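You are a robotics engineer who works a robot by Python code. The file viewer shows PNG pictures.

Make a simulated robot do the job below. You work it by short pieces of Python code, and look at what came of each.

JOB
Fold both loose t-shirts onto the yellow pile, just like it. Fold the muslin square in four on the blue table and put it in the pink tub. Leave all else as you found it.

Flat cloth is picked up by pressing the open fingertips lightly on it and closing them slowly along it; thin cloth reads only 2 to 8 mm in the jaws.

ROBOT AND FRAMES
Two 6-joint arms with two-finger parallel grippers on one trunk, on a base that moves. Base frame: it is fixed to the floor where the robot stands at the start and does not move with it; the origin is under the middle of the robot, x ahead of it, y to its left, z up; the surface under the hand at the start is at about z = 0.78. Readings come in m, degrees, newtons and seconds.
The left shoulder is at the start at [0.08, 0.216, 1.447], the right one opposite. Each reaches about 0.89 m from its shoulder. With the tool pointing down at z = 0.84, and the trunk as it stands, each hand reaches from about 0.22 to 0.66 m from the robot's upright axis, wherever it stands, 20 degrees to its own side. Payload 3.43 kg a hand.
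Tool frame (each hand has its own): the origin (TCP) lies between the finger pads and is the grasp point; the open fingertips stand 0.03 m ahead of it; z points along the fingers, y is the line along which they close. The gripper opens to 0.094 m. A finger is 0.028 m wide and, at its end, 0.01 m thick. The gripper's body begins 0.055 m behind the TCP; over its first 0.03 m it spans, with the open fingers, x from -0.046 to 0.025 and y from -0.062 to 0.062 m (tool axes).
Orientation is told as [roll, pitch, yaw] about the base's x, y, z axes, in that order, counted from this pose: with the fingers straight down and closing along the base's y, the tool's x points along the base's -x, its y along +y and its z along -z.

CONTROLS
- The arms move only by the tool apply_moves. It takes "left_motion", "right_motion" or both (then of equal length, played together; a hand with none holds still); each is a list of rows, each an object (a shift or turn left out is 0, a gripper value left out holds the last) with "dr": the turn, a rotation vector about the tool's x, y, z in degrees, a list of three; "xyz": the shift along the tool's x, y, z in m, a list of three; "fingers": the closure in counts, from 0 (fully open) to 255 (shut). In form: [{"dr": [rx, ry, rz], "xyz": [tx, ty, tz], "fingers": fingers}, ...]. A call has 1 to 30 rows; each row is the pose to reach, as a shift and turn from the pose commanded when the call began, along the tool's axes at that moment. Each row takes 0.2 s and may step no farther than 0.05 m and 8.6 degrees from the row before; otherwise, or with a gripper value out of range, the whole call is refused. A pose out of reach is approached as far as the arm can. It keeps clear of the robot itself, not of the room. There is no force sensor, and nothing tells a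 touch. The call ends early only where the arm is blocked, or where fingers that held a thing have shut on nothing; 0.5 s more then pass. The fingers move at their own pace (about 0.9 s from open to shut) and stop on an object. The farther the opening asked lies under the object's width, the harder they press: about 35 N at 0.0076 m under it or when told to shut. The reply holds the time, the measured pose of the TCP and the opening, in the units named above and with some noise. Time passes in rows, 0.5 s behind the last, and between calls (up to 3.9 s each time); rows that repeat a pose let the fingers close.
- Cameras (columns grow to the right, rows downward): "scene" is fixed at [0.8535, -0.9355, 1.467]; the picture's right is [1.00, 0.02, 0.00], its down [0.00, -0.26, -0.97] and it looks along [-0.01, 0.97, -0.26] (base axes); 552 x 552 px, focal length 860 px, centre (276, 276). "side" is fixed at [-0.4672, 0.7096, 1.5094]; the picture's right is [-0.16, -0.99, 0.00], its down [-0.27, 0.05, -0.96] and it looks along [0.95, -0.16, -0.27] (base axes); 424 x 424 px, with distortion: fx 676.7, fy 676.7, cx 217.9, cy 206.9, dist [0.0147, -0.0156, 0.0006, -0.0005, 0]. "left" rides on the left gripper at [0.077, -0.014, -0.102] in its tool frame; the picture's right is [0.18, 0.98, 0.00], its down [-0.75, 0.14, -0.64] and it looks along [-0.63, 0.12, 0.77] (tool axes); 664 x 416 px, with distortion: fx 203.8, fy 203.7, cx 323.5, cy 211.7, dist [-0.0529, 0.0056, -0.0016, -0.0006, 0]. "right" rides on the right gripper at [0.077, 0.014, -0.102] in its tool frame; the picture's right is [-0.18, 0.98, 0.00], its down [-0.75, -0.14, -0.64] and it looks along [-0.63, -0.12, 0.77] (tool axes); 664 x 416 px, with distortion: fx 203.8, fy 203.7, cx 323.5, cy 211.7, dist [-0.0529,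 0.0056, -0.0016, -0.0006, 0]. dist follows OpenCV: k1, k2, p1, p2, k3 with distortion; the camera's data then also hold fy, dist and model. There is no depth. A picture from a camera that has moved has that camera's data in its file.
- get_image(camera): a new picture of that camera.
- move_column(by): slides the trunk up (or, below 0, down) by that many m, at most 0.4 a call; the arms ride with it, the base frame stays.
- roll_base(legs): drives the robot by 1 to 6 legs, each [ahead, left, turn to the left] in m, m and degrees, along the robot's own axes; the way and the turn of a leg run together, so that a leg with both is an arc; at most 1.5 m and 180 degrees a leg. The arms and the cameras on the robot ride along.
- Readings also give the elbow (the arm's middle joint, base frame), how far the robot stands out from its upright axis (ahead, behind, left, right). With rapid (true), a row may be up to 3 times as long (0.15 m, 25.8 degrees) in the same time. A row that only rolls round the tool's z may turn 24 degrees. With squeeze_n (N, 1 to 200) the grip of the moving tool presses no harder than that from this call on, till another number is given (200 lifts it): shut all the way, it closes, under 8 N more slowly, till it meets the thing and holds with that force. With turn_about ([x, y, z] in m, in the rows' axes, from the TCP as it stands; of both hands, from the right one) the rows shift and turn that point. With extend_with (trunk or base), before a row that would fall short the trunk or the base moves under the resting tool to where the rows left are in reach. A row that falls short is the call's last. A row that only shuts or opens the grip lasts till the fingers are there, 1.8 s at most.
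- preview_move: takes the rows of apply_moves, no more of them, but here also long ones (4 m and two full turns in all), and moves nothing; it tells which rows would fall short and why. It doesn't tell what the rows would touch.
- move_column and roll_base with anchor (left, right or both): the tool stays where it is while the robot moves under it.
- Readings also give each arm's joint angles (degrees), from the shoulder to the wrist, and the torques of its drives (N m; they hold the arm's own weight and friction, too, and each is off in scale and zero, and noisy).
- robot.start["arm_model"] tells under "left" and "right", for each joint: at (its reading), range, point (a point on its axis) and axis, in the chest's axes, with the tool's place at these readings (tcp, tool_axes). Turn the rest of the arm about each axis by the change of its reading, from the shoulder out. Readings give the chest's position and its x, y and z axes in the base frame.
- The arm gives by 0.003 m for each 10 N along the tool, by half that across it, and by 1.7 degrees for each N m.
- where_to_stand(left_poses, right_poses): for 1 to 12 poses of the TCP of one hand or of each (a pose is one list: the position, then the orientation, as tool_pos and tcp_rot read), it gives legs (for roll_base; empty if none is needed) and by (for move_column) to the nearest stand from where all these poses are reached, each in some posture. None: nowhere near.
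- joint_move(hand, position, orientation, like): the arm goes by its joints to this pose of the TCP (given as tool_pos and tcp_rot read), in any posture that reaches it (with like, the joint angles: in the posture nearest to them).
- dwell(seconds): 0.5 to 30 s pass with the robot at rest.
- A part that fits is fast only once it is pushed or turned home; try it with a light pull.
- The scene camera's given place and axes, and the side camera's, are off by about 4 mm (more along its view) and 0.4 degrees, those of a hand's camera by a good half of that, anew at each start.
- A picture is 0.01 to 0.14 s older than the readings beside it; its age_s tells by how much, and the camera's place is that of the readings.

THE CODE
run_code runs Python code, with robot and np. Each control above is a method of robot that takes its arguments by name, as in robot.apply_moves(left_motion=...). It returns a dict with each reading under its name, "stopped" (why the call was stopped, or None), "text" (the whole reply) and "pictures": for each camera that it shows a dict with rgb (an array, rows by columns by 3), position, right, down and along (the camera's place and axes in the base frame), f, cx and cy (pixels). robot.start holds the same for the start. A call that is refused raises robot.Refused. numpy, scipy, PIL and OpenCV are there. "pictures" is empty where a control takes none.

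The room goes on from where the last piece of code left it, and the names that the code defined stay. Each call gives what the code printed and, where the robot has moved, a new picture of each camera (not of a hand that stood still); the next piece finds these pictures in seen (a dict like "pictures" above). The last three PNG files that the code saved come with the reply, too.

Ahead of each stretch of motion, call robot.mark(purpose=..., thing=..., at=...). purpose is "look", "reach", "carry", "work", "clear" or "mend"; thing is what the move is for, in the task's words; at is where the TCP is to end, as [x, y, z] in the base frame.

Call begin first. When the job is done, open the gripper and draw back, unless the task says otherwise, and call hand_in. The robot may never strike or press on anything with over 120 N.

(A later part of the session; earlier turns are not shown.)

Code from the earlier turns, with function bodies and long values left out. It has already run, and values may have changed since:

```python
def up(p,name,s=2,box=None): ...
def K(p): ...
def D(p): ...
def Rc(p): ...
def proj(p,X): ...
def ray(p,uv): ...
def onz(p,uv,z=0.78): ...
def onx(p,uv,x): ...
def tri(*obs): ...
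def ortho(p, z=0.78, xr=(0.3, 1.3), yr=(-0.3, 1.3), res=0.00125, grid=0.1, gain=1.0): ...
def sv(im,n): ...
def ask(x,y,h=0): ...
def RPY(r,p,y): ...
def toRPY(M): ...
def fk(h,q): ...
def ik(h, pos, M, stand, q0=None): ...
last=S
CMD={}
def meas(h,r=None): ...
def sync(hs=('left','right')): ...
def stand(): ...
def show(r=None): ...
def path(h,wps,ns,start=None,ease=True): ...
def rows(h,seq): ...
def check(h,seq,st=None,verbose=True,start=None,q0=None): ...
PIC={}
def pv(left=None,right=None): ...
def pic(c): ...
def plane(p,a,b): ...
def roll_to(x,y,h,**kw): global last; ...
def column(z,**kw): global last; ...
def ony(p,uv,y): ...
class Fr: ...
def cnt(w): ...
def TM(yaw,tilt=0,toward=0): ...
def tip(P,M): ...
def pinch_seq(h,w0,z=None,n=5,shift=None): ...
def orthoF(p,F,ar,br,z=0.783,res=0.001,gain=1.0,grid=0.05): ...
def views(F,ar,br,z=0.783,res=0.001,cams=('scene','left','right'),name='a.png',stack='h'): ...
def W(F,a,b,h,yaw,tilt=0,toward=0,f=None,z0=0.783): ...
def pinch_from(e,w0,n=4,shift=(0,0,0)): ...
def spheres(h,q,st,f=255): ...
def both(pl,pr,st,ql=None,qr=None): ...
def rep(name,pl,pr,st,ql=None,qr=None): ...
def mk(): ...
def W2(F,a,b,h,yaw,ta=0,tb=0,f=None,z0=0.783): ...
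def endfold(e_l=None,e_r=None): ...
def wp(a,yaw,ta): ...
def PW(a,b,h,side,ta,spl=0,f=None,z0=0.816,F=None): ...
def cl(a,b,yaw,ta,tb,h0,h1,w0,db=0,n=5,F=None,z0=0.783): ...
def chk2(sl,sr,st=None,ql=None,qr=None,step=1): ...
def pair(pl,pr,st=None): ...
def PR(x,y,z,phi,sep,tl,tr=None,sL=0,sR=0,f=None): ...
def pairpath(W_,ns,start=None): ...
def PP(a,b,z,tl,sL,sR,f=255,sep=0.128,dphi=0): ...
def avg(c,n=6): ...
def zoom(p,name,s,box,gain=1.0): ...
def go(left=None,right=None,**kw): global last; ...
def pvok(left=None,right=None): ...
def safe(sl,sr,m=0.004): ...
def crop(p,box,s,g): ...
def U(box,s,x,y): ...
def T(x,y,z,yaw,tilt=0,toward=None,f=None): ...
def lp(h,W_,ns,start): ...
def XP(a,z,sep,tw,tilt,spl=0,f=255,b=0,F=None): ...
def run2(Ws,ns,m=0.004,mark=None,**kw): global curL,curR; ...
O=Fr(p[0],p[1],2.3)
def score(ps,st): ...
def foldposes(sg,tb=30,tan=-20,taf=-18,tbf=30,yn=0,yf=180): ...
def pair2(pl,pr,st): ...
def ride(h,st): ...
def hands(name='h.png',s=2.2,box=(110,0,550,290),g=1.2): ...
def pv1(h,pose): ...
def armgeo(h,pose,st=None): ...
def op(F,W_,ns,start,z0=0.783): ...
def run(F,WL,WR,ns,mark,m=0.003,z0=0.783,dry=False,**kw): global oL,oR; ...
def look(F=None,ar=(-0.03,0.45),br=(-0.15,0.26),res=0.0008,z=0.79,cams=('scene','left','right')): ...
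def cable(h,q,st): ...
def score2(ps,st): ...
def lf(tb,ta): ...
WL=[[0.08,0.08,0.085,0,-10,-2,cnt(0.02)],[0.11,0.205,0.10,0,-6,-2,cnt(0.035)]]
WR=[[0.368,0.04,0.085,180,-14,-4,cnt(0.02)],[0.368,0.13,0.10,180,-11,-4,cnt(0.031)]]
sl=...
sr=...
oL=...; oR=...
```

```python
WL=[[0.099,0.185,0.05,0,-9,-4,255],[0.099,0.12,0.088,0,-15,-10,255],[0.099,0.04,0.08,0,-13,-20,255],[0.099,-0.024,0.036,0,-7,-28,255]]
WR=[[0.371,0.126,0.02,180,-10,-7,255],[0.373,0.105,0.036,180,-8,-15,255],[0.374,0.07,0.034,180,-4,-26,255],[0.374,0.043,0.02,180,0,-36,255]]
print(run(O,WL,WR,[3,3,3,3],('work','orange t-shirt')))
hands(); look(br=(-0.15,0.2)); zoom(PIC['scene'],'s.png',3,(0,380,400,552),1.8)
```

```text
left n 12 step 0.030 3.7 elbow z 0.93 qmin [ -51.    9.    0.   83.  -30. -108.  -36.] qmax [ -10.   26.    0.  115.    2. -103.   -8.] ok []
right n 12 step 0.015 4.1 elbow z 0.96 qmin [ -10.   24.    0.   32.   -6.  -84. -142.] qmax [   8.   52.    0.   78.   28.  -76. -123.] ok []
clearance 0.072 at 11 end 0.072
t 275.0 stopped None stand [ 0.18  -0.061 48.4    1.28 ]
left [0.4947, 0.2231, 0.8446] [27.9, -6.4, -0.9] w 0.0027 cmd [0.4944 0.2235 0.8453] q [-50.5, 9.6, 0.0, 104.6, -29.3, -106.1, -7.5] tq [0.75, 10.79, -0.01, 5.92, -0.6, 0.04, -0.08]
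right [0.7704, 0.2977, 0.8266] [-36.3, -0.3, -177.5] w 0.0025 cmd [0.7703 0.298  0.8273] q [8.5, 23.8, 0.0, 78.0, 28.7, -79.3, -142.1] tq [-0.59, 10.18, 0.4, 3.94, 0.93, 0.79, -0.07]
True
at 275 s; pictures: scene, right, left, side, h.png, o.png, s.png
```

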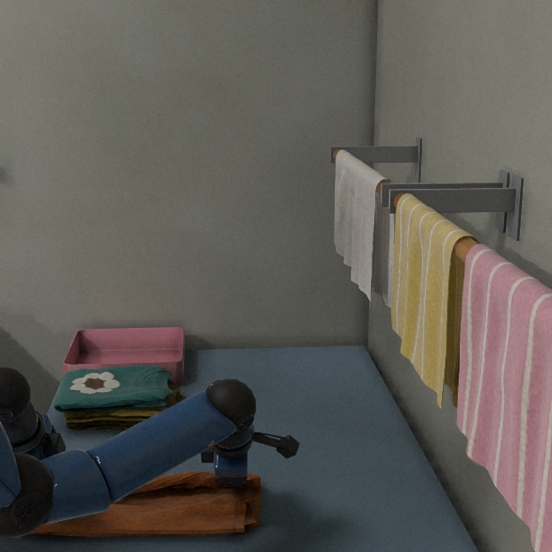

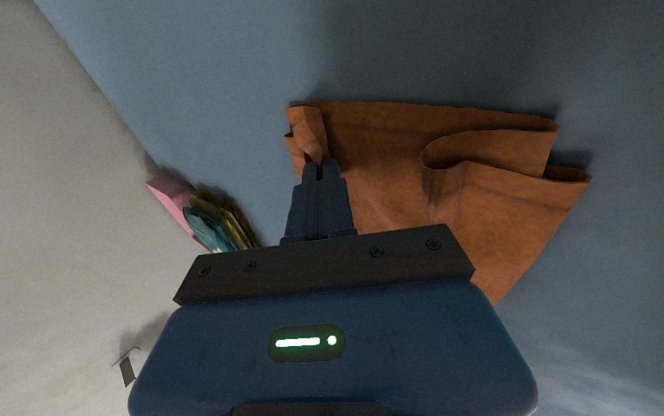

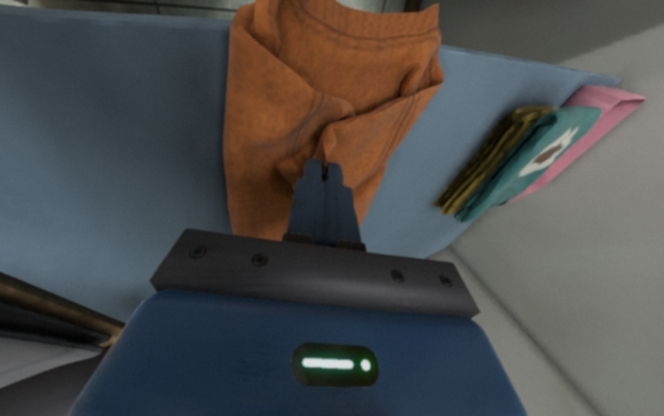

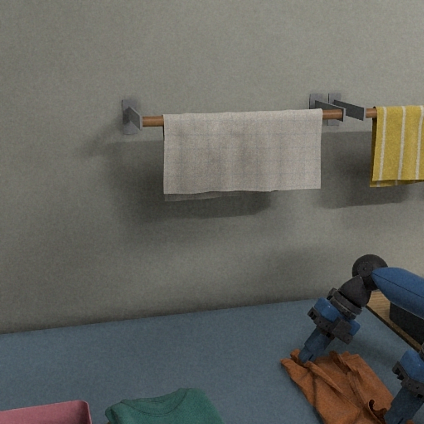

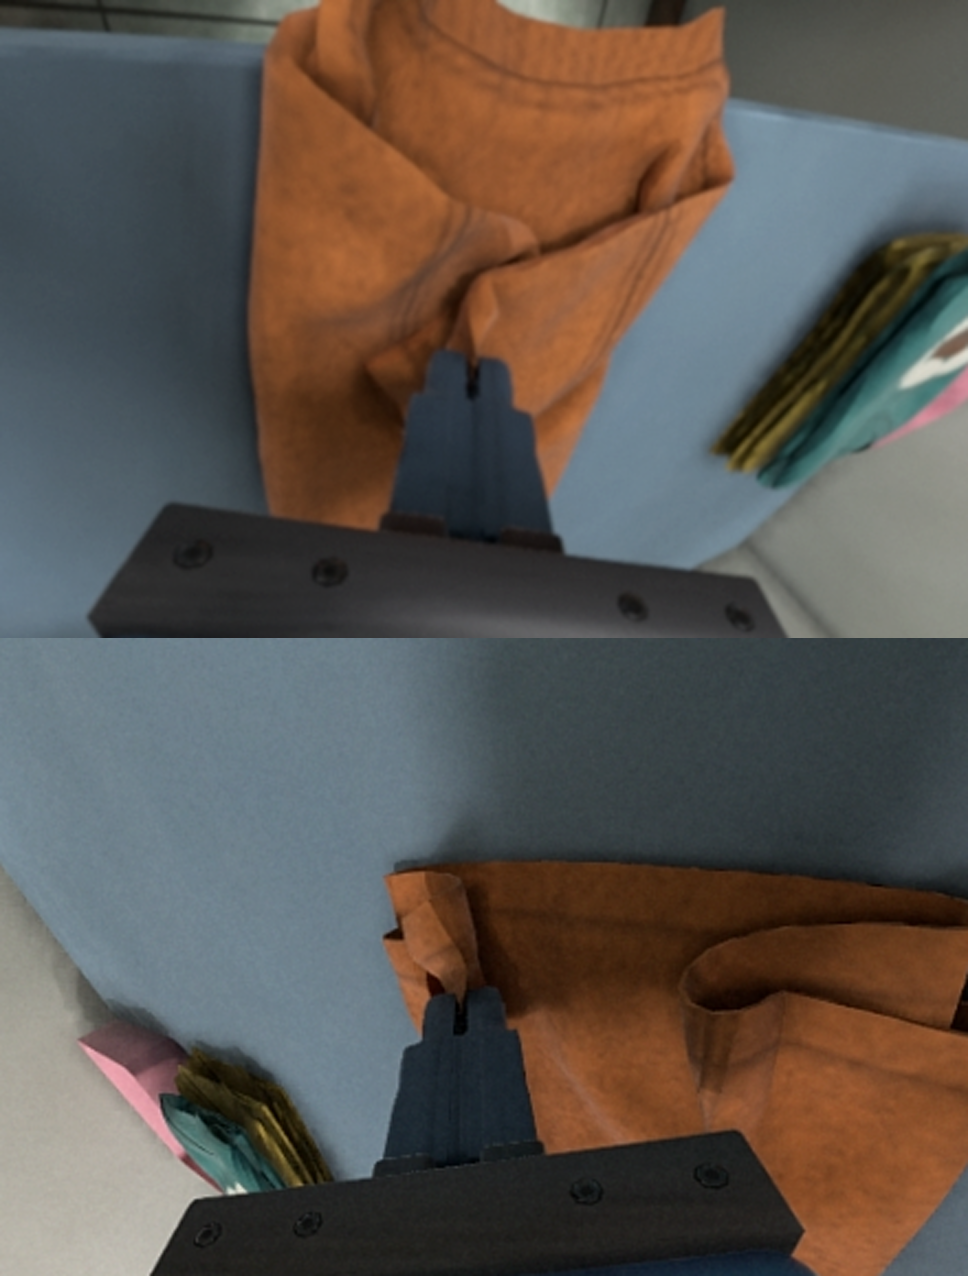

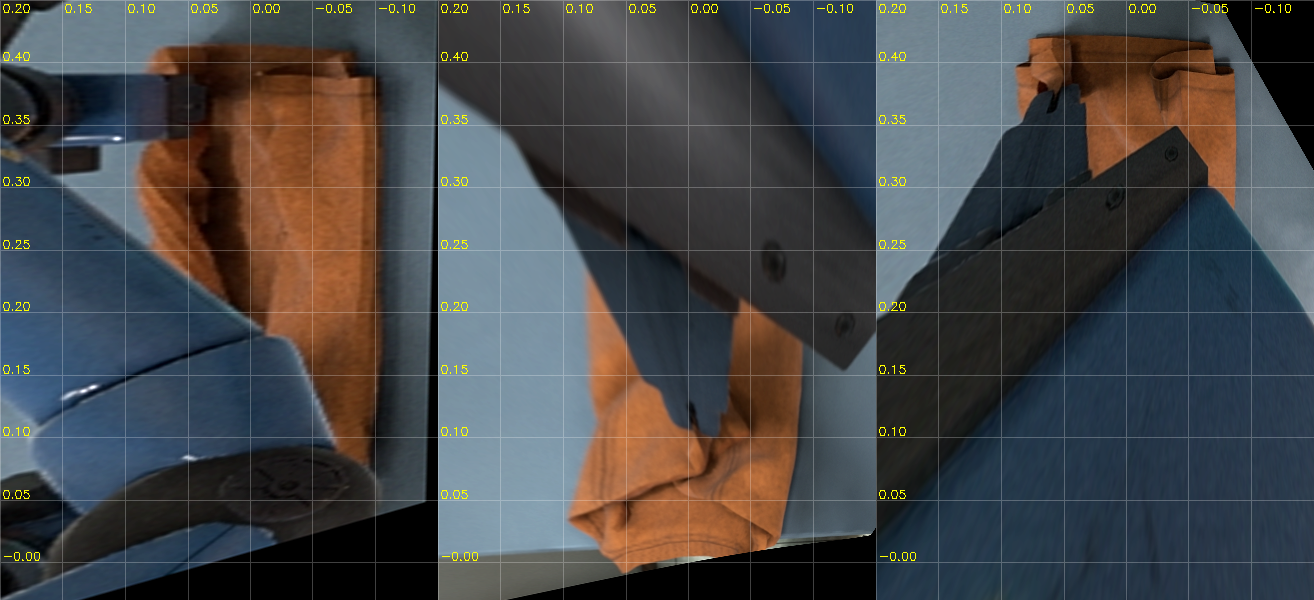

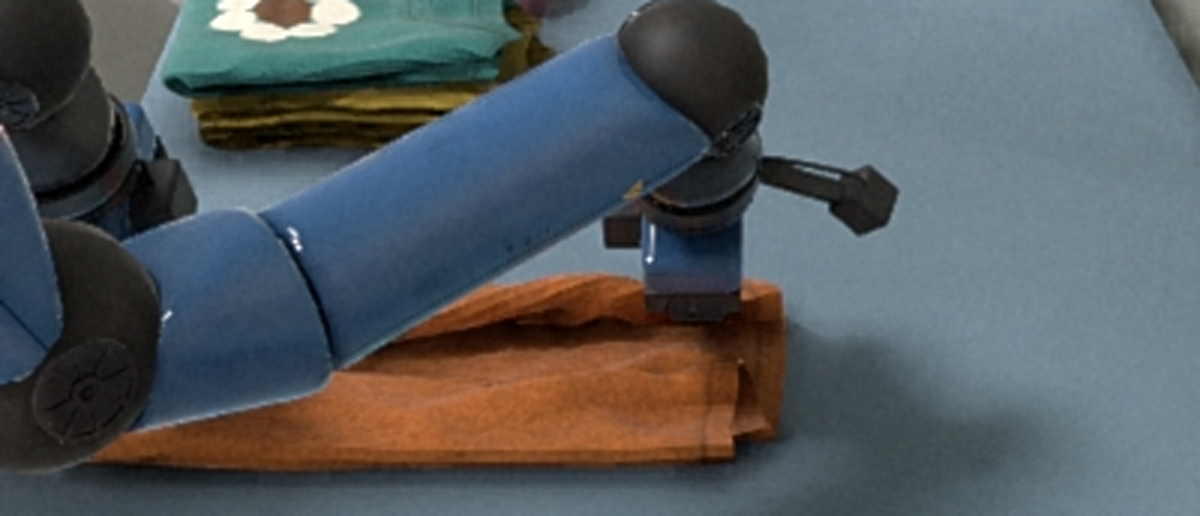

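```python
f1=cnt(0.016)
WL=[[0.099,-0.026,0.029,0,-7,-28,255],[0.099,-0.026,0.030,0,-7,-28,f1],[0.099,-0.052,0.036,0,-8,-19,f1],[0.105,-0.04,0.075,0,-20,-6,f1]]
WR=[[0.374,0.039,0.015,180,0,-38,255],[0.374,0.038,0.019,180,0,-38,f1],[0.374,0.012,0.024,180,-2,-32,f1],[0.37,0.0,0.075,180,-14,-16,f1]]
print(run(O,WL,WR,[1,1,3,3],('clear','orange t-shirt')))
hands(); look(br=(-0.15,0.2)); zoom(PIC['scene'],'s.png',3,(0,380,400,552),1.8)
```

```text
left n 8 step 0.020 7.4 elbow z 0.92 qmin [ -51.    6.    0.  104.  -29. -108.   -9.] qmax [ -40.   10.    0.  119.   -4. -105.   -6.] ok []
right n 8 step 0.025 8.5 elbow z 0.96 qmin [   1.   21.    0.   78.    1.  -97. -143.] qmax [  10.   23.    0.   95.   30.  -78. -132.] ok []
clearance 0.064 at 7 end 0.064
t 277.3 stopped None stand [ 0.18 -0.06 48.4   1.28]
left [0.495, 0.2189, 0.8849] [6.2, -20.1, 0.4] w 0.0158 cmd [0.494  0.2185 0.886 ] q [-39.7, 6.3, 0.0, 118.9, -3.4, -104.4, -8.7] tq [0.74, 9.93, -0.07, 5.86, 0.03, 0.33, -0.07]
right [0.7607, 0.2635, 0.8855] [-16.5, 13.6, 178.3] w 0.0154 cmd [0.7604 0.2641 0.886 ] q [0.7, 23.0, 0.0, 95.0, 0.8, -96.7, -132.3] tq [-0.31, 9.42, 0.16, 4.24, 0.18, 0.82, 0.01]
True
at 277 s; pictures: scene, right, left, side, h.png, o.png, s.png
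```

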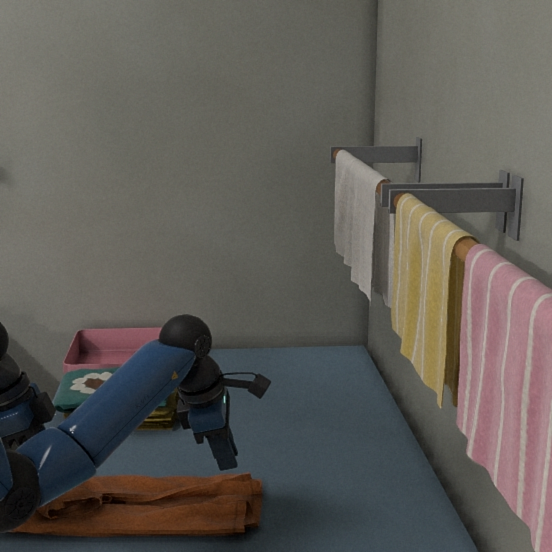

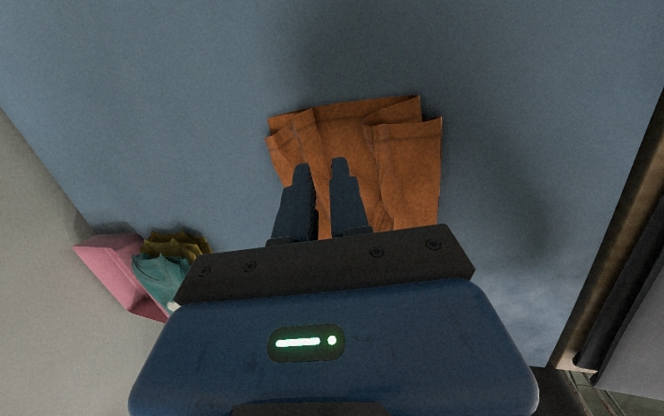

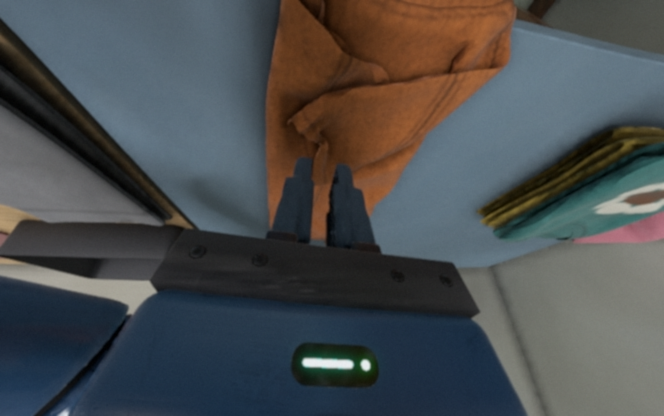

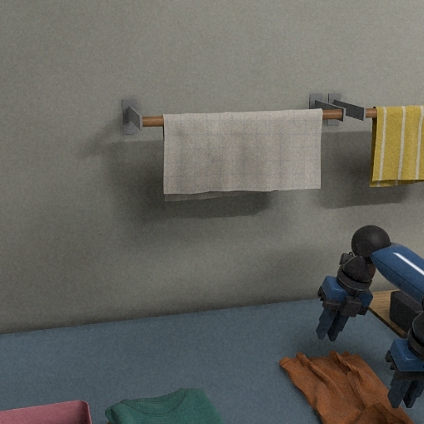

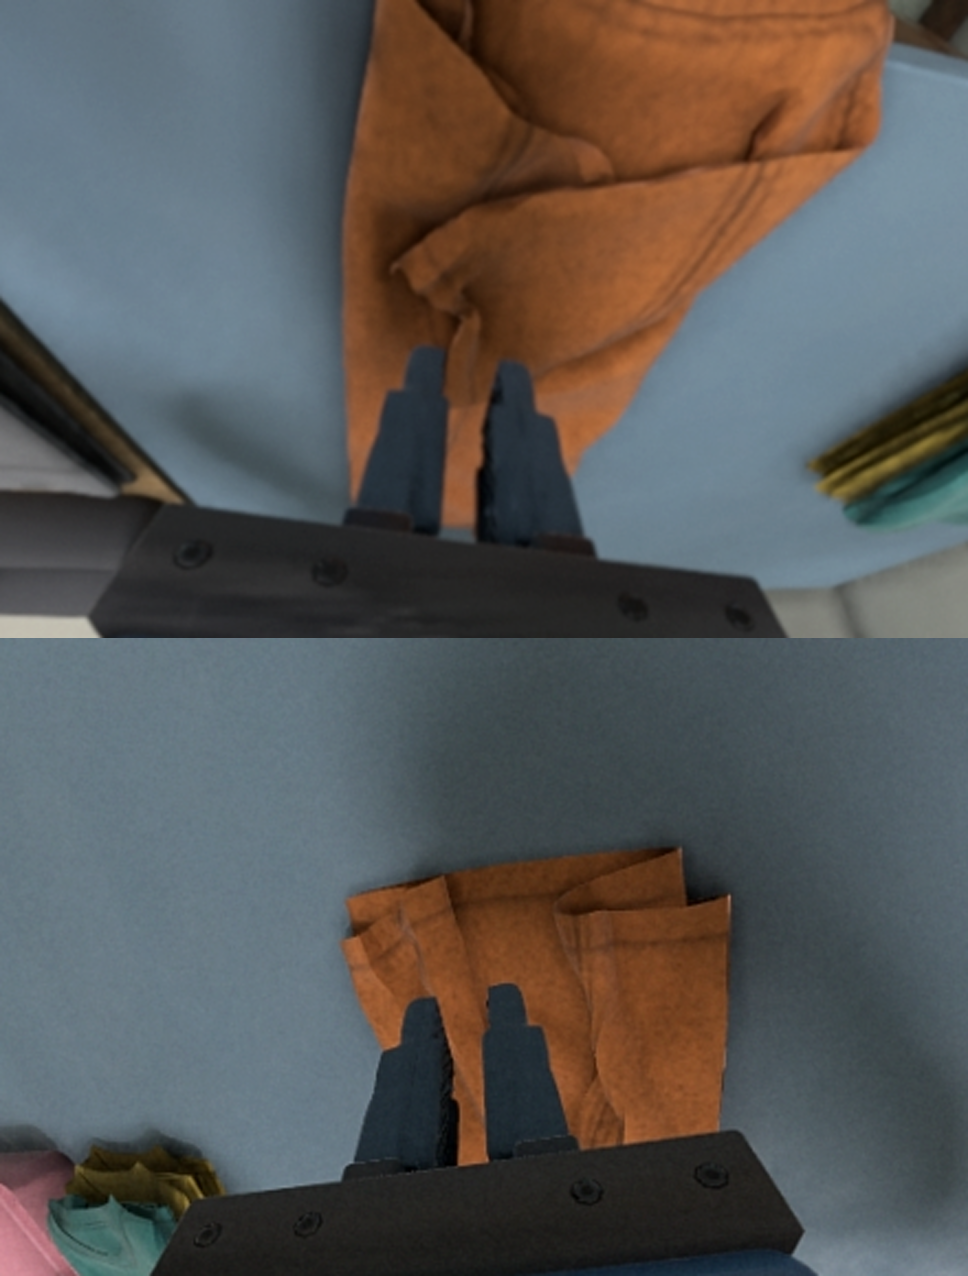

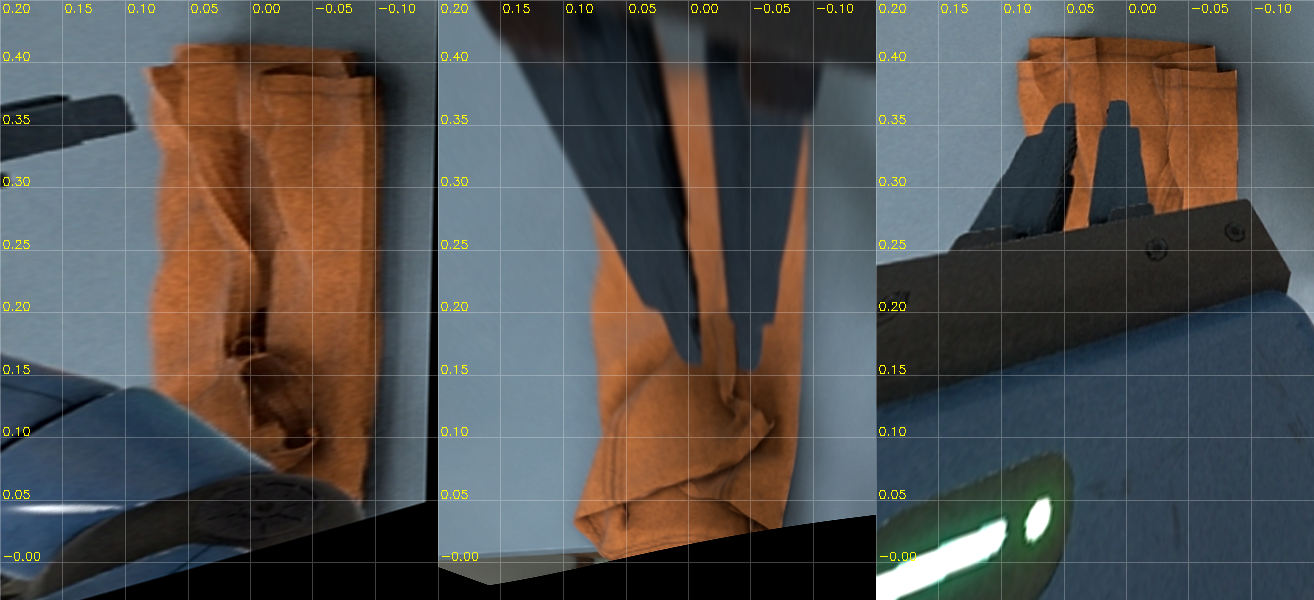

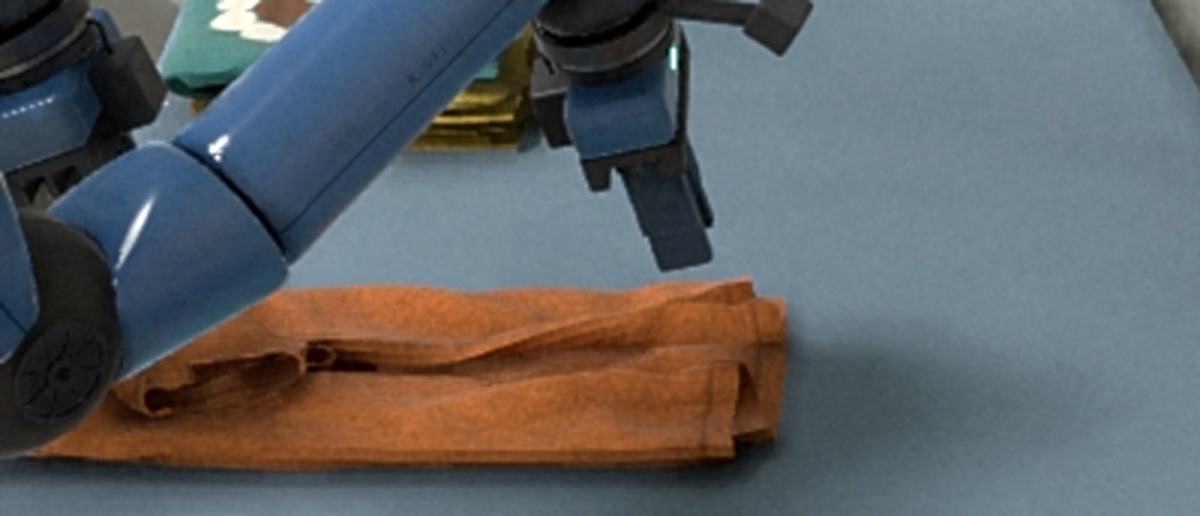

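```python
def HP(a,h,ta,spl=3,f=255,b=-0.006,sep=0.128,dphi=0):
    q=O(a,b,0); return [q[0],q[1],0.783+h,O.deg+dphi,sep,ta,ta,spl,spl,f]
poses={'pinch':HP(0.393,0,3),'up':HP(0.35,0.075,-20),'top':HP(0.22,0.14,-45),'dn':HP(0.09,0.10,-40),'end':HP(0.025,0.035,-35,8),'out':HP(-0.005,0.06,-25,8),'pick':HP(0.19,0.003,20),'hang':HP(0.08,0.2,0)}
def feas(v,st):
    pl,pr=PR(*v[:9],f=v[9]); a,b,d=both(pl,pr,st,[-10,20,0,80,0,-90,-90],[-10,20,0,80,0,-90,-90])
    e=max(a[1]+a[2]*0.003,b[1]+b[2]*0.003); cb=min(cable('left',a[0],st),cable('right',b[0],st))
    return '%s%3d/%3d'%('ok ' if e<0.002 and d>0.003 and cb>0.016 else 'e%02d'%min(99,e*1000),d*1000,cb*1000)
print(' '*24,'   '.join('%-8s'%k for k in poses))
for st in[(x,y,h,z) for x,y,h in((0.16,0.22,4),(0.13,0.22,4),(0.10,0.24,3),(0.06,0.24,3),(0.14,0.16,12)) for z in(1.30,1.36,1.42,1.5)]:
    print('%-24s'%str(st),' '.join(feas(v,st) for v in poses.values()))
```

```text
pinch      up         top        dn         end        out        pick       hang    
(0.16, 0.22, 4, 1.3)     ok  43/114 ok  43/105 ok  43/ 68 e00 43/ 11 e00 61/-20 e00 61/-15 e45 40/105 e99 51/ 77
(0.16, 0.22, 4, 1.36)    ok  43/114 ok  43/105 ok  43/ 68 e00 43/ 11 e00 61/-20 e00 61/-15 ok  43/105 e77 63/ 76
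(0.16, 0.22, 4, 1.42)    e25 49/114 ok  43/105 ok  43/ 68 e00 43/ 11 e00 61/-20 e00 61/-15 ok  43/105 e38 52/ 76
(0.16, 0.22, 4, 1.5)     e76 64/113 ok  43/105 ok  43/ 68 e00 43/ 11 e00 61/-20 e00 61/-15 ok  43/105 ok  43/ 76
(0.13, 0.22, 4, 1.3)     ok  43/115 ok  43/108 ok  43/ 77 ok  43/ 31 e00 61/  7 e00 61/ 11 e35 39/108 e99 63/ 84
(0.13, 0.22, 4, 1.36)    e18 47/115 ok  43/108 ok  43/ 77 ok  43/ 31 e00 61/  7 e00 61/ 11 ok  43/108 e79 59/ 84
(0.13, 0.22, 4, 1.42)    e49 56/115 ok  43/108 ok  43/ 77 ok  43/ 31 e00 61/  7 e00 61/ 11 ok  43/108 e40 51/ 84
(0.13, 0.22, 4, 1.5)     e99 69/115 ok  43/108 ok  43/ 77 ok  43/ 31 e00 61/  7 e00 61/ 11 e05 44/108 ok  43/ 84
(0.1, 0.24, 3, 1.3)      e16 47/115 ok  43/109 ok  43/ 87 ok  43/ 53 ok  61/ 39 ok  61/ 42 e23 39/109 e99 61/ 92
(0.1, 0.24, 3, 1.36)     e43 54/115 ok  43/109 ok  43/ 87 ok  43/ 53 ok  61/ 39 ok  61/ 42 ok  43/109 e79 55/ 91
(0.1, 0.24, 3, 1.42)     e74 62/115 ok  43/109 ok  43/ 87 ok  43/ 53 ok  61/ 39 ok  61/ 42 ok  43/109 e40 49/ 91
(0.1, 0.24, 3, 1.5)      e99 75/115 ok  43/109 ok  43/ 87 ok  43/ 53 ok  61/ 39 ok  61/ 42 e25 49/109 ok  43/ 91
(0.06, 0.24, 3, 1.3)     e51 56/116 ok  43/111 ok  43/ 93 ok  43/ 68 ok  61/ 60 ok  61/ 62 ok  43/111 e99 55/ 97
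(0.06, 0.24, 3, 1.36)    e77 62/116 ok  43/111 ok  43/ 93 ok  43/ 68 ok  61/ 60 ok  61/ 62 ok  43/111 e78 51/ 96
(0.06, 0.24, 3, 1.42)    e99 70/116 ok  43/111 ok  43/ 93 ok  43/ 68 ok  61/ 60 ok  61/ 62 e04 43/111 e38 47/ 96
(0.06, 0.24, 3, 1.5)     e99 82/116 e09 45/111 ok  43/ 93 ok  43/ 68 ok  61/ 60 ok  61/ 62 e53 57/110 ok  43/ 96
(0.14, 0.16, 12, 1.3)    e04 43/110 ok  43/107 ok  43/ 68 e00 43/ 13 e00 61/-15 e00 61/-11 e35 40/107 e99 64/ 77
(0.14, 0.16, 12, 1.36)   e31 47/110 ok  43/107 ok  43/ 68 e00 43/ 13 e00 61/-15 e00 61/-11 ok  43/107 e81 59/ 77
(0.14, 0.16, 12, 1.42)   e62 55/110 ok  43/107 ok  43/ 68 e00 43/ 13 e00 61/-15 e00 61/-11 ok  43/107 e42 50/ 77
(0.14, 0.16, 12, 1.5)    e99 69/110 ok  43/107 ok  43/ 68 e00 43/ 13 e00 61/-15 e00 61/-11 e14 44/107 ok  43/ 77
at 277 s; pictures: none, as the robot has not moved
```

```python
S1=(0.122,0.19,6,1.28)
poses['end']=HP(0.025,0.035,-30,8)
print(' '.join(feas(v,S1) for v in poses.values()))
hR=PW(0.385,-0.075,0.075,'right',-15,3,cnt(0.04),0.783,O)
for aL,bL,ta in((0.20,0.13,-22),(0.24,0.12,-25)):
  hL=PW(aL,bL,0.075,'left',ta,5,cnt(0.04),0.783,O); s0=np.array(stand()); ql=last['left_joint angles'];qr=last['right_joint angles']
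  for k in np.linspace(0,1,5):
    st=tuple(s0+(np.array(S1)-s0)*k); ql,qr=rep('%.2f'%k,hL,hR,st,ql,qr); print('   cable %.3f %.3f'%(cable('left',ql,st),cable('right',qr,st)))
```

```text
ok  43/115 ok  43/106 ok  43/ 73 ok  43/ 27 e00 61/ 15 e12 58/  7 e52 38/106 e99 63/ 80
0.00 L err 0.000 0.0 [ -16.   28.   86.   15.  -97. -117.] R err 0.000 0.0 [   4.   22.   98.   -8. -107.  -51.] clr 0.160 elb 0.98 0.96
   cable 0.110 0.140
0.25 L err 0.000 0.0 [ -13.   19.  100.   13. -101. -109.] R err 0.000 0.0 [  -2.   23.   96.   -7. -105.  -56.] clr 0.160 elb 0.95 0.96
   cable 0.117 0.133
0.50 L err 0.000 0.0 [ -10.   12.  111.   11. -103. -102.] R err 0.000 0.0 [  -7.   26.   92.   -5. -103.  -60.] clr 0.160 elb 0.93 0.97
   cable 0.122 0.126
0.75 L err 0.000 0.0 [  -8.    6.  119.    8. -103.  -94.] R err 0.000 0.0 [ -11.   29.   87.   -4. -101.  -66.] clr 0.160 elb 0.92 0.98
   cable 0.125 0.119
1.00 L err 0.000 0.0 [  -6.    1.  124.    4. -104.  -87.] R err 0.000 0.0 [-16.  34.  79.  -2. -97. -72.] clr 0.160 elb 0.92 1.00
   cable 0.127 0.112
0.00 L err 0.000 0.0 [ -19.   31.   80.   16.  -91. -115.] R err 0.000 0.0 [   4.   22.   98.   -8. -107.  -51.] clr 0.134 elb 0.99 0.96
   cable 0.106 0.140
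0.25 L err 0.000 0.0 [ -15.   23.   94.   13.  -95. -108.] R err 0.000 0.0 [  -2.   23.   96.   -7. -105.  -56.] clr 0.134 elb 0.96 0.96
   cable 0.112 0.133
0.50 L err 0.000 0.0 [ -12.   15.  105.   10.  -97. -101.] R err 0.000 0.0 [  -7.   26.   92.   -5. -103.  -60.] clr 0.134 elb 0.94 0.97
   cable 0.118 0.126
0.75 L err 0.000 0.0 [-10.  10. 113.   7. -98. -93.] R err 0.000 0.0 [ -11.   29.   87.   -4. -101.  -66.] clr 0.134 elb 0.93 0.98
   cable 0.122 0.119
1.00 L err 0.000 0.0 [ -7.   5. 119.   3. -99. -86.] R err 0.000 0.0 [-16.  34.  79.  -2. -97. -72.] clr 0.134 elb 0.92 1.00
   cable 0.125 0.112
at 277 s; pictures: none, as the robot has not moved
```

```python
S1=(0.12,0.198,6,1.28)
hL=PW(0.24,0.10,0.075,'left',-22,4,cnt(0.04),0.783,O)
sl=path('left',[hL],[13]); sr=path('right',[hR],[13])
if safe(sl,sr):
    robot.mark(purpose='reach',thing='orange t-shirt',at=hR[0].tolist())
    if go(sl,sr):
        r=roll_to(*S1[:3],anchor='both'); print(r['stopped'])
look(br=(-0.15,0.15)); zoom(PIC['scene'],'s.png',3,(0,380,400,552),1.8)
```

```text
left n 13 step 0.015 6.8 elbow z 0.93 qmin [ -38.    8.    0.   80.   -2. -104. -112.] qmax [-22.  32.   0. 117.  13. -93. -17.] ok []
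right n 13 step 0.005 6.7 elbow z 0.96 qmin [   1.   22.    0.   95.   -8. -107. -126.] qmax [  4.  23.   0.  98.  -0. -97. -51.] ok []
clearance 0.07 at 0 end 0.112
t 280.5 stopped None stand [ 0.18 -0.06 48.4   1.28]
left [0.6221, 0.3691, 0.8858] [22.0, -3.8, -89.2] w 0.0388 cmd [0.6222 0.3688 0.8857] q [-21.8, 31.7, 0.0, 80.3, 12.6, -93.3, -112.3] tq [0.22, 18.04, -0.07, 6.23, 0.24, 0.32, 0.03]
right [0.7782, 0.196, 0.8869] [-14.7, -2.8, 93.1] w 0.0405 cmd [0.7777 0.1962 0.8869] q [3.9, 22.5, 0.0, 97.3, -7.9, -106.8, -51.3] tq [-1.34, 9.11, -0.03, 4.22, -0.2, 0.64, -0.01]
t 287.2 stopped None stand [0.118 0.195 6.1   1.28 ]
left [0.6209, 0.3716, 0.8854] [22.3, -3.8, -88.8] w 0.0388 cmd [0.6209 0.3716 0.8854] q [-12.2, 8.1, 0.0, 116.3, 0.7, -101.8, -81.8] tq [0.49, 10.75, -0.1, 5.53, 0.04, 0.3, -0.04]
right [0.7776, 0.1989, 0.8866] [-15.1, -3.0, 93.7] w 0.0405 cmd [0.7776 0.1989 0.8866] q [-14.7, 33.6, 0.0, 78.6, -1.6, -97.0, -72.8] tq [-1.0, 12.06, 0.2, 4.36, -0.11, 0.48, 0.07]
None
at 287 s; pictures: scene, right, left, side, o.png, s.png
```

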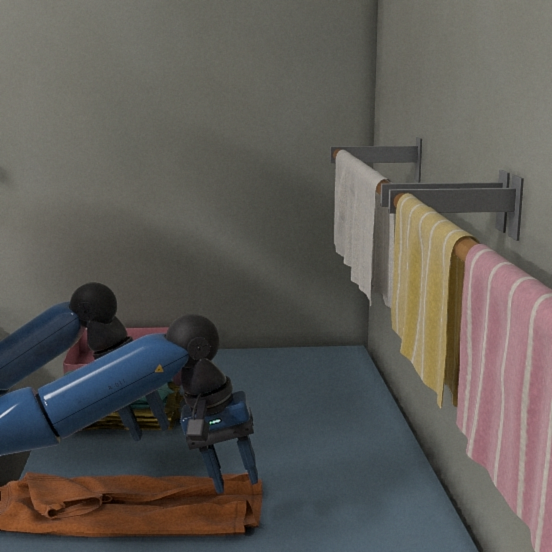

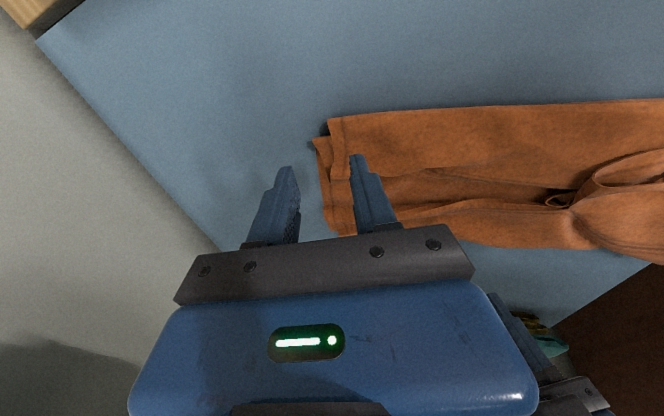

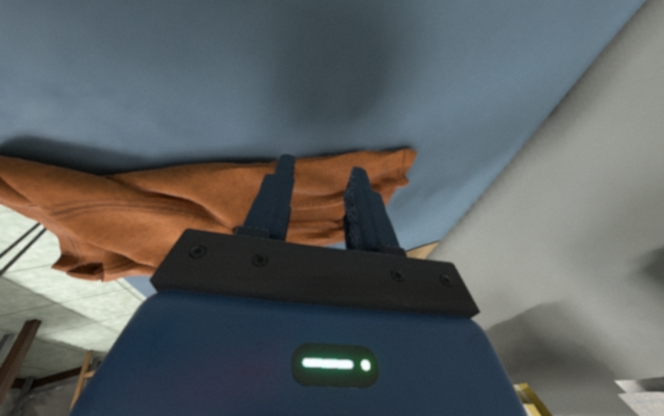

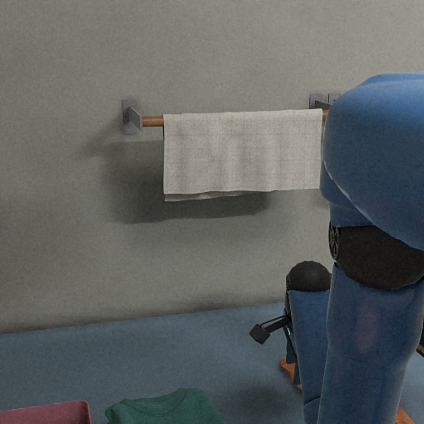

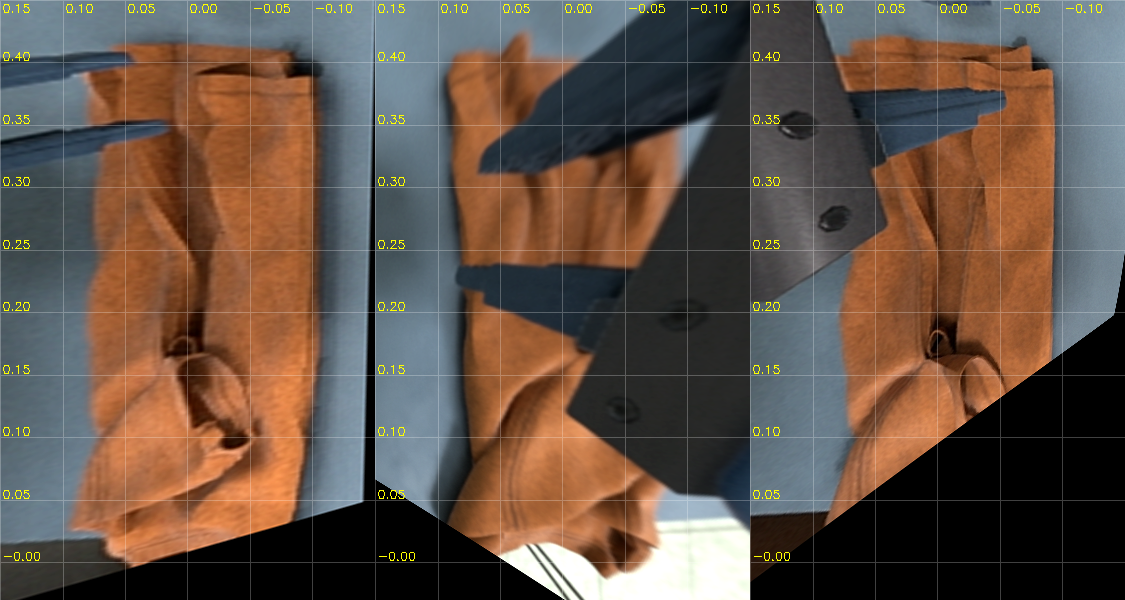

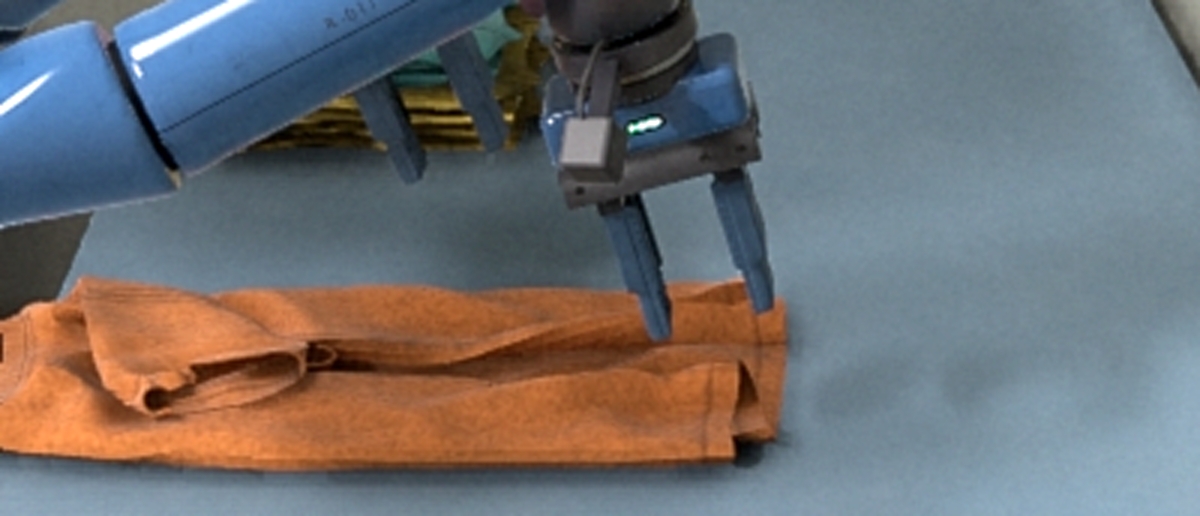

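```python
def PH(side,a,b,h,ta,spl,f): return PW(a,b,h,side,ta,spl,f,0.783,O)
w0=0.046
def hemseq(side,b,first):
    s=path(side,[first,PH(side,0.393,b,0.02,0,2,cnt(w0)),PH(side,0.393,b,-0.0003,1,2,cnt(w0))],[4,4,2])
    for x in np.linspace(w0,0.016,6)[1:]:
        s.append(PH(side,0.393-0.013*(w0-x)/(w0-0.01),b,-0.0003,1,2,cnt(x)))
    return s+[PH(side,0.380,b,-0.0003,1,2,255)]*2
sl=hemseq('left',0.053,PH('left',0.34,0.068,0.06,-10,3,cnt(w0))); sr=hemseq('right',-0.066,PH('right',0.39,-0.07,0.055,-8,2,cnt(w0)))
if safe(sl,sr):
    robot.mark(purpose='reach',thing='orange t-shirt',at=sr[-1][0].tolist()); go(sl,sr)
hands(); zoom(avg('scene',3),'s.png',3,(0,380,400,552),1.8)
```

```text
left n 17 step 0.034 3.1 elbow z 0.94 qmin [ -14.   14.    0.   30.    1. -103.  -81.] qmax [-12.  53.   0. 108.   2. -84. -80.] ok []
right n 17 step 0.010 2.0 elbow z 1.01 qmin [-15.  35.   0.  37.  -1. -97. -72.] qmax [-14.  50.   0.  75.   2. -87. -72.] ok []
clearance 0.03 at 7 end 0.03
t 291.0 stopped None stand [0.118 0.195 6.1   1.28 ]
left [0.7766, 0.3265, 0.8147] [-1.0, -1.8, -87.8] w 0.0067 cmd [0.7757 0.3269 0.8127] q [-14.5, 48.6, 0.0, 39.4, 2.0, -88.6, -79.6] tq [0.35, 19.2, -0.11, 4.48, 0.07, -0.33, -0.02]
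right [0.7814, 0.2064, 0.8146] [0.7, -2.0, 92.1] w 0.0047 cmd [0.7806 0.2059 0.8127] q [-13.9, 44.9, 0.0, 46.4, 2.1, -91.4, -71.9] tq [-1.47, 11.69, 0.48, 3.24, 0.04, 0.34, 0.1]
at 291 s; pictures: scene, right, left, side, h.png, s.png
```

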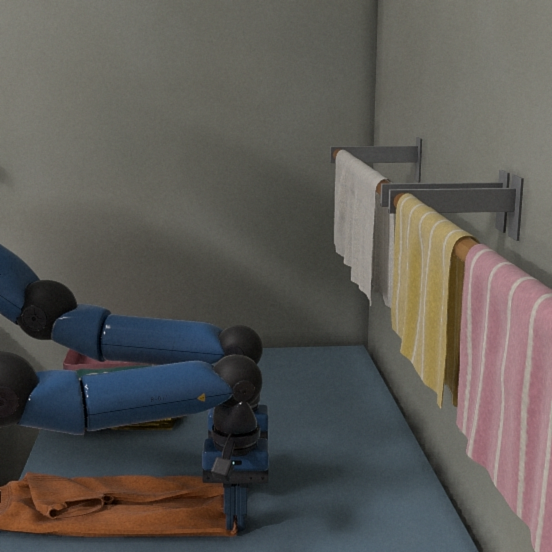

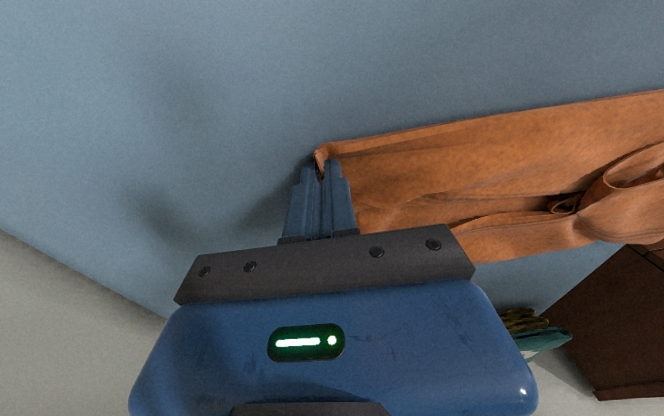

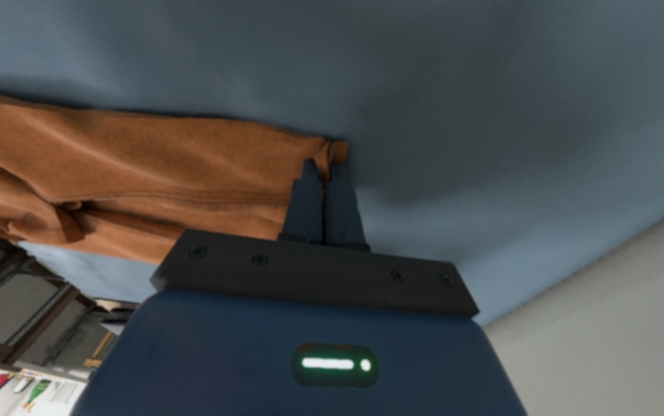

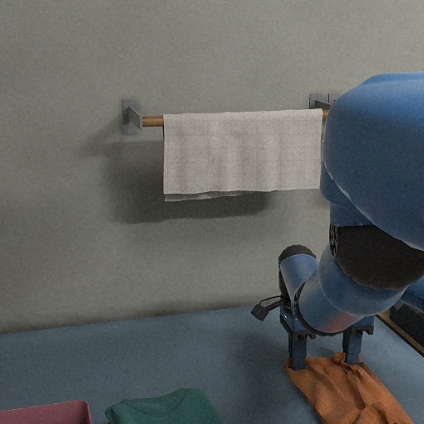

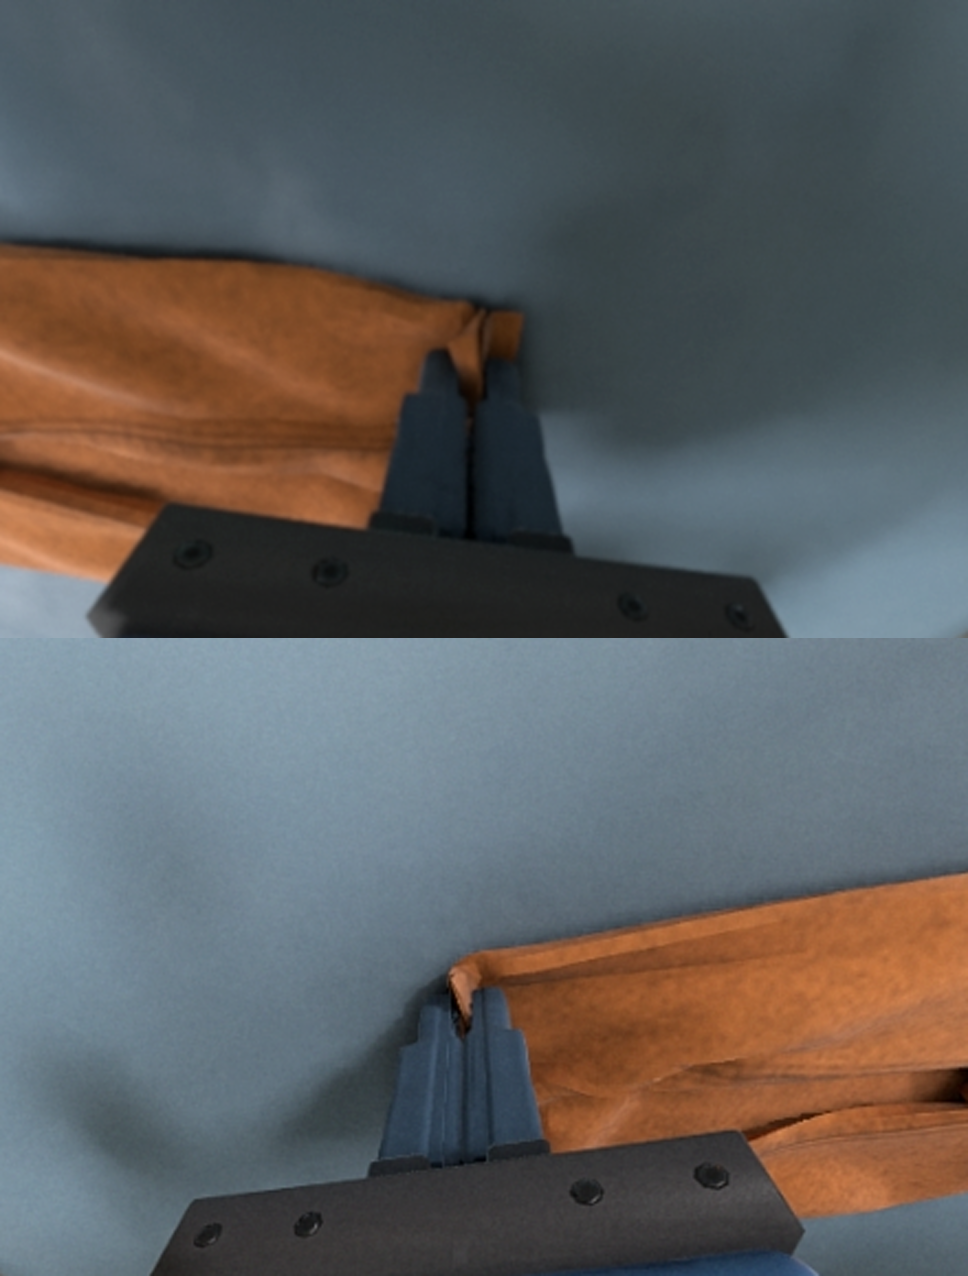

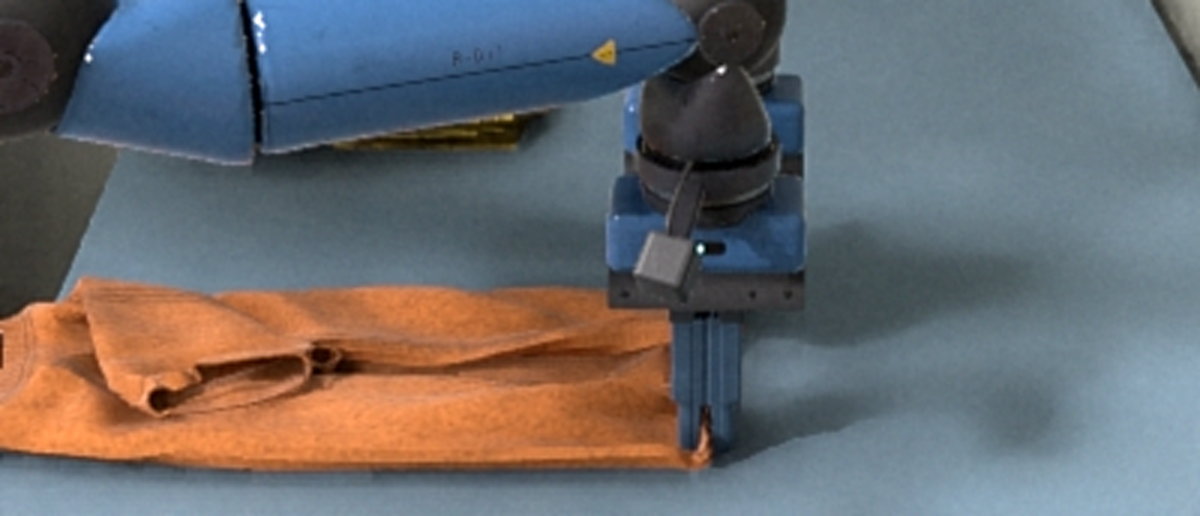

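```python
def HQ(a,h,ta,sL=2,sR=2,f=255,b=-0.0065,sep=0.119,dphi=0):
    q=O(a,b,0); return [q[0],q[1],0.783+h,O.deg+dphi,sep,ta,ta,sL,sR,f]
cur2=HQ(0.380,-0.0003,1)
def runp(Wp,ns,mark,m=0.003,dry=False,**kw):
    global cur2
    sl,sr=pairpath(Wp,ns,cur2)
    if safe(sl,sr,m) and not dry:
        robot.mark(purpose=mark[0],thing=mark[1],at=sr[-1][0].tolist())
        if go(sl,sr,**kw): cur2=list(Wp[-1]); return True
    return False
print(runp([HQ(0.365,0.04,-12),HQ(0.31,0.105,-34),HQ(0.22,0.138,-47,2,4),HQ(0.115,0.11,-45,2,9),HQ(0.058,0.062,-39,2,14),HQ(0.038,0.034,-34,2,16)],[3,4,3,4,3,2],('work','orange t-shirt')))
hands(); look(ar=(-0.05,0.3),br=(-0.15,0.15),res=0.0006,z=0.795); zoom(PIC['scene'],'s.png',4,(0,400,280,552),1.8)
```

```text
left n 19 step 0.037 5.8 elbow z 0.92 qmin [-45. -30.   0.  53. -23. -95. -79.] qmax [-14.  42.   0. 142.   1. -80. -51.] ok []
right n 19 step 0.037 5.8 elbow z 0.92 qmin [-50. -30.   0.  56. -25. -96. -71.] qmax [-15.  41.   0. 140.   1. -73. -42.] ok []
clearance 0.03 at 0 end 0.057
STOPPED stopped in row 15 (left hand): the arm was blocked; the commanded pose is now the measured one []
t 294.2 stopped stopped in row 15 (left hand): the arm was blocked; the commanded pose is now the measured one stand [0.118 0.195 6.2   1.28 ]
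left [0.5137, 0.3161, 0.9255] [45.9, -1.0, -89.3] w 0.0061 cmd [0.5137 0.3161 0.9255] q [-34.5, -16.2, 0.0, 140.1, -19.8, -82.0, -65.4] tq [-0.08, 6.37, -0.11, 6.48, -0.59, 0.68, 0.02]
right [0.517, 0.1914, 0.9244] [-46.1, -5.1, 97.7] w 0.0046 cmd [0.517  0.1914 0.9244] q [-41.6, -15.1, 0.0, 138.9, -24.9, -83.9, -54.0] tq [-1.61, 1.36, -0.07, 3.78, -0.54, 1.03, 0.01]
False
at 295 s; pictures: scene, right, left, side, h.png, o.png, s.png
```

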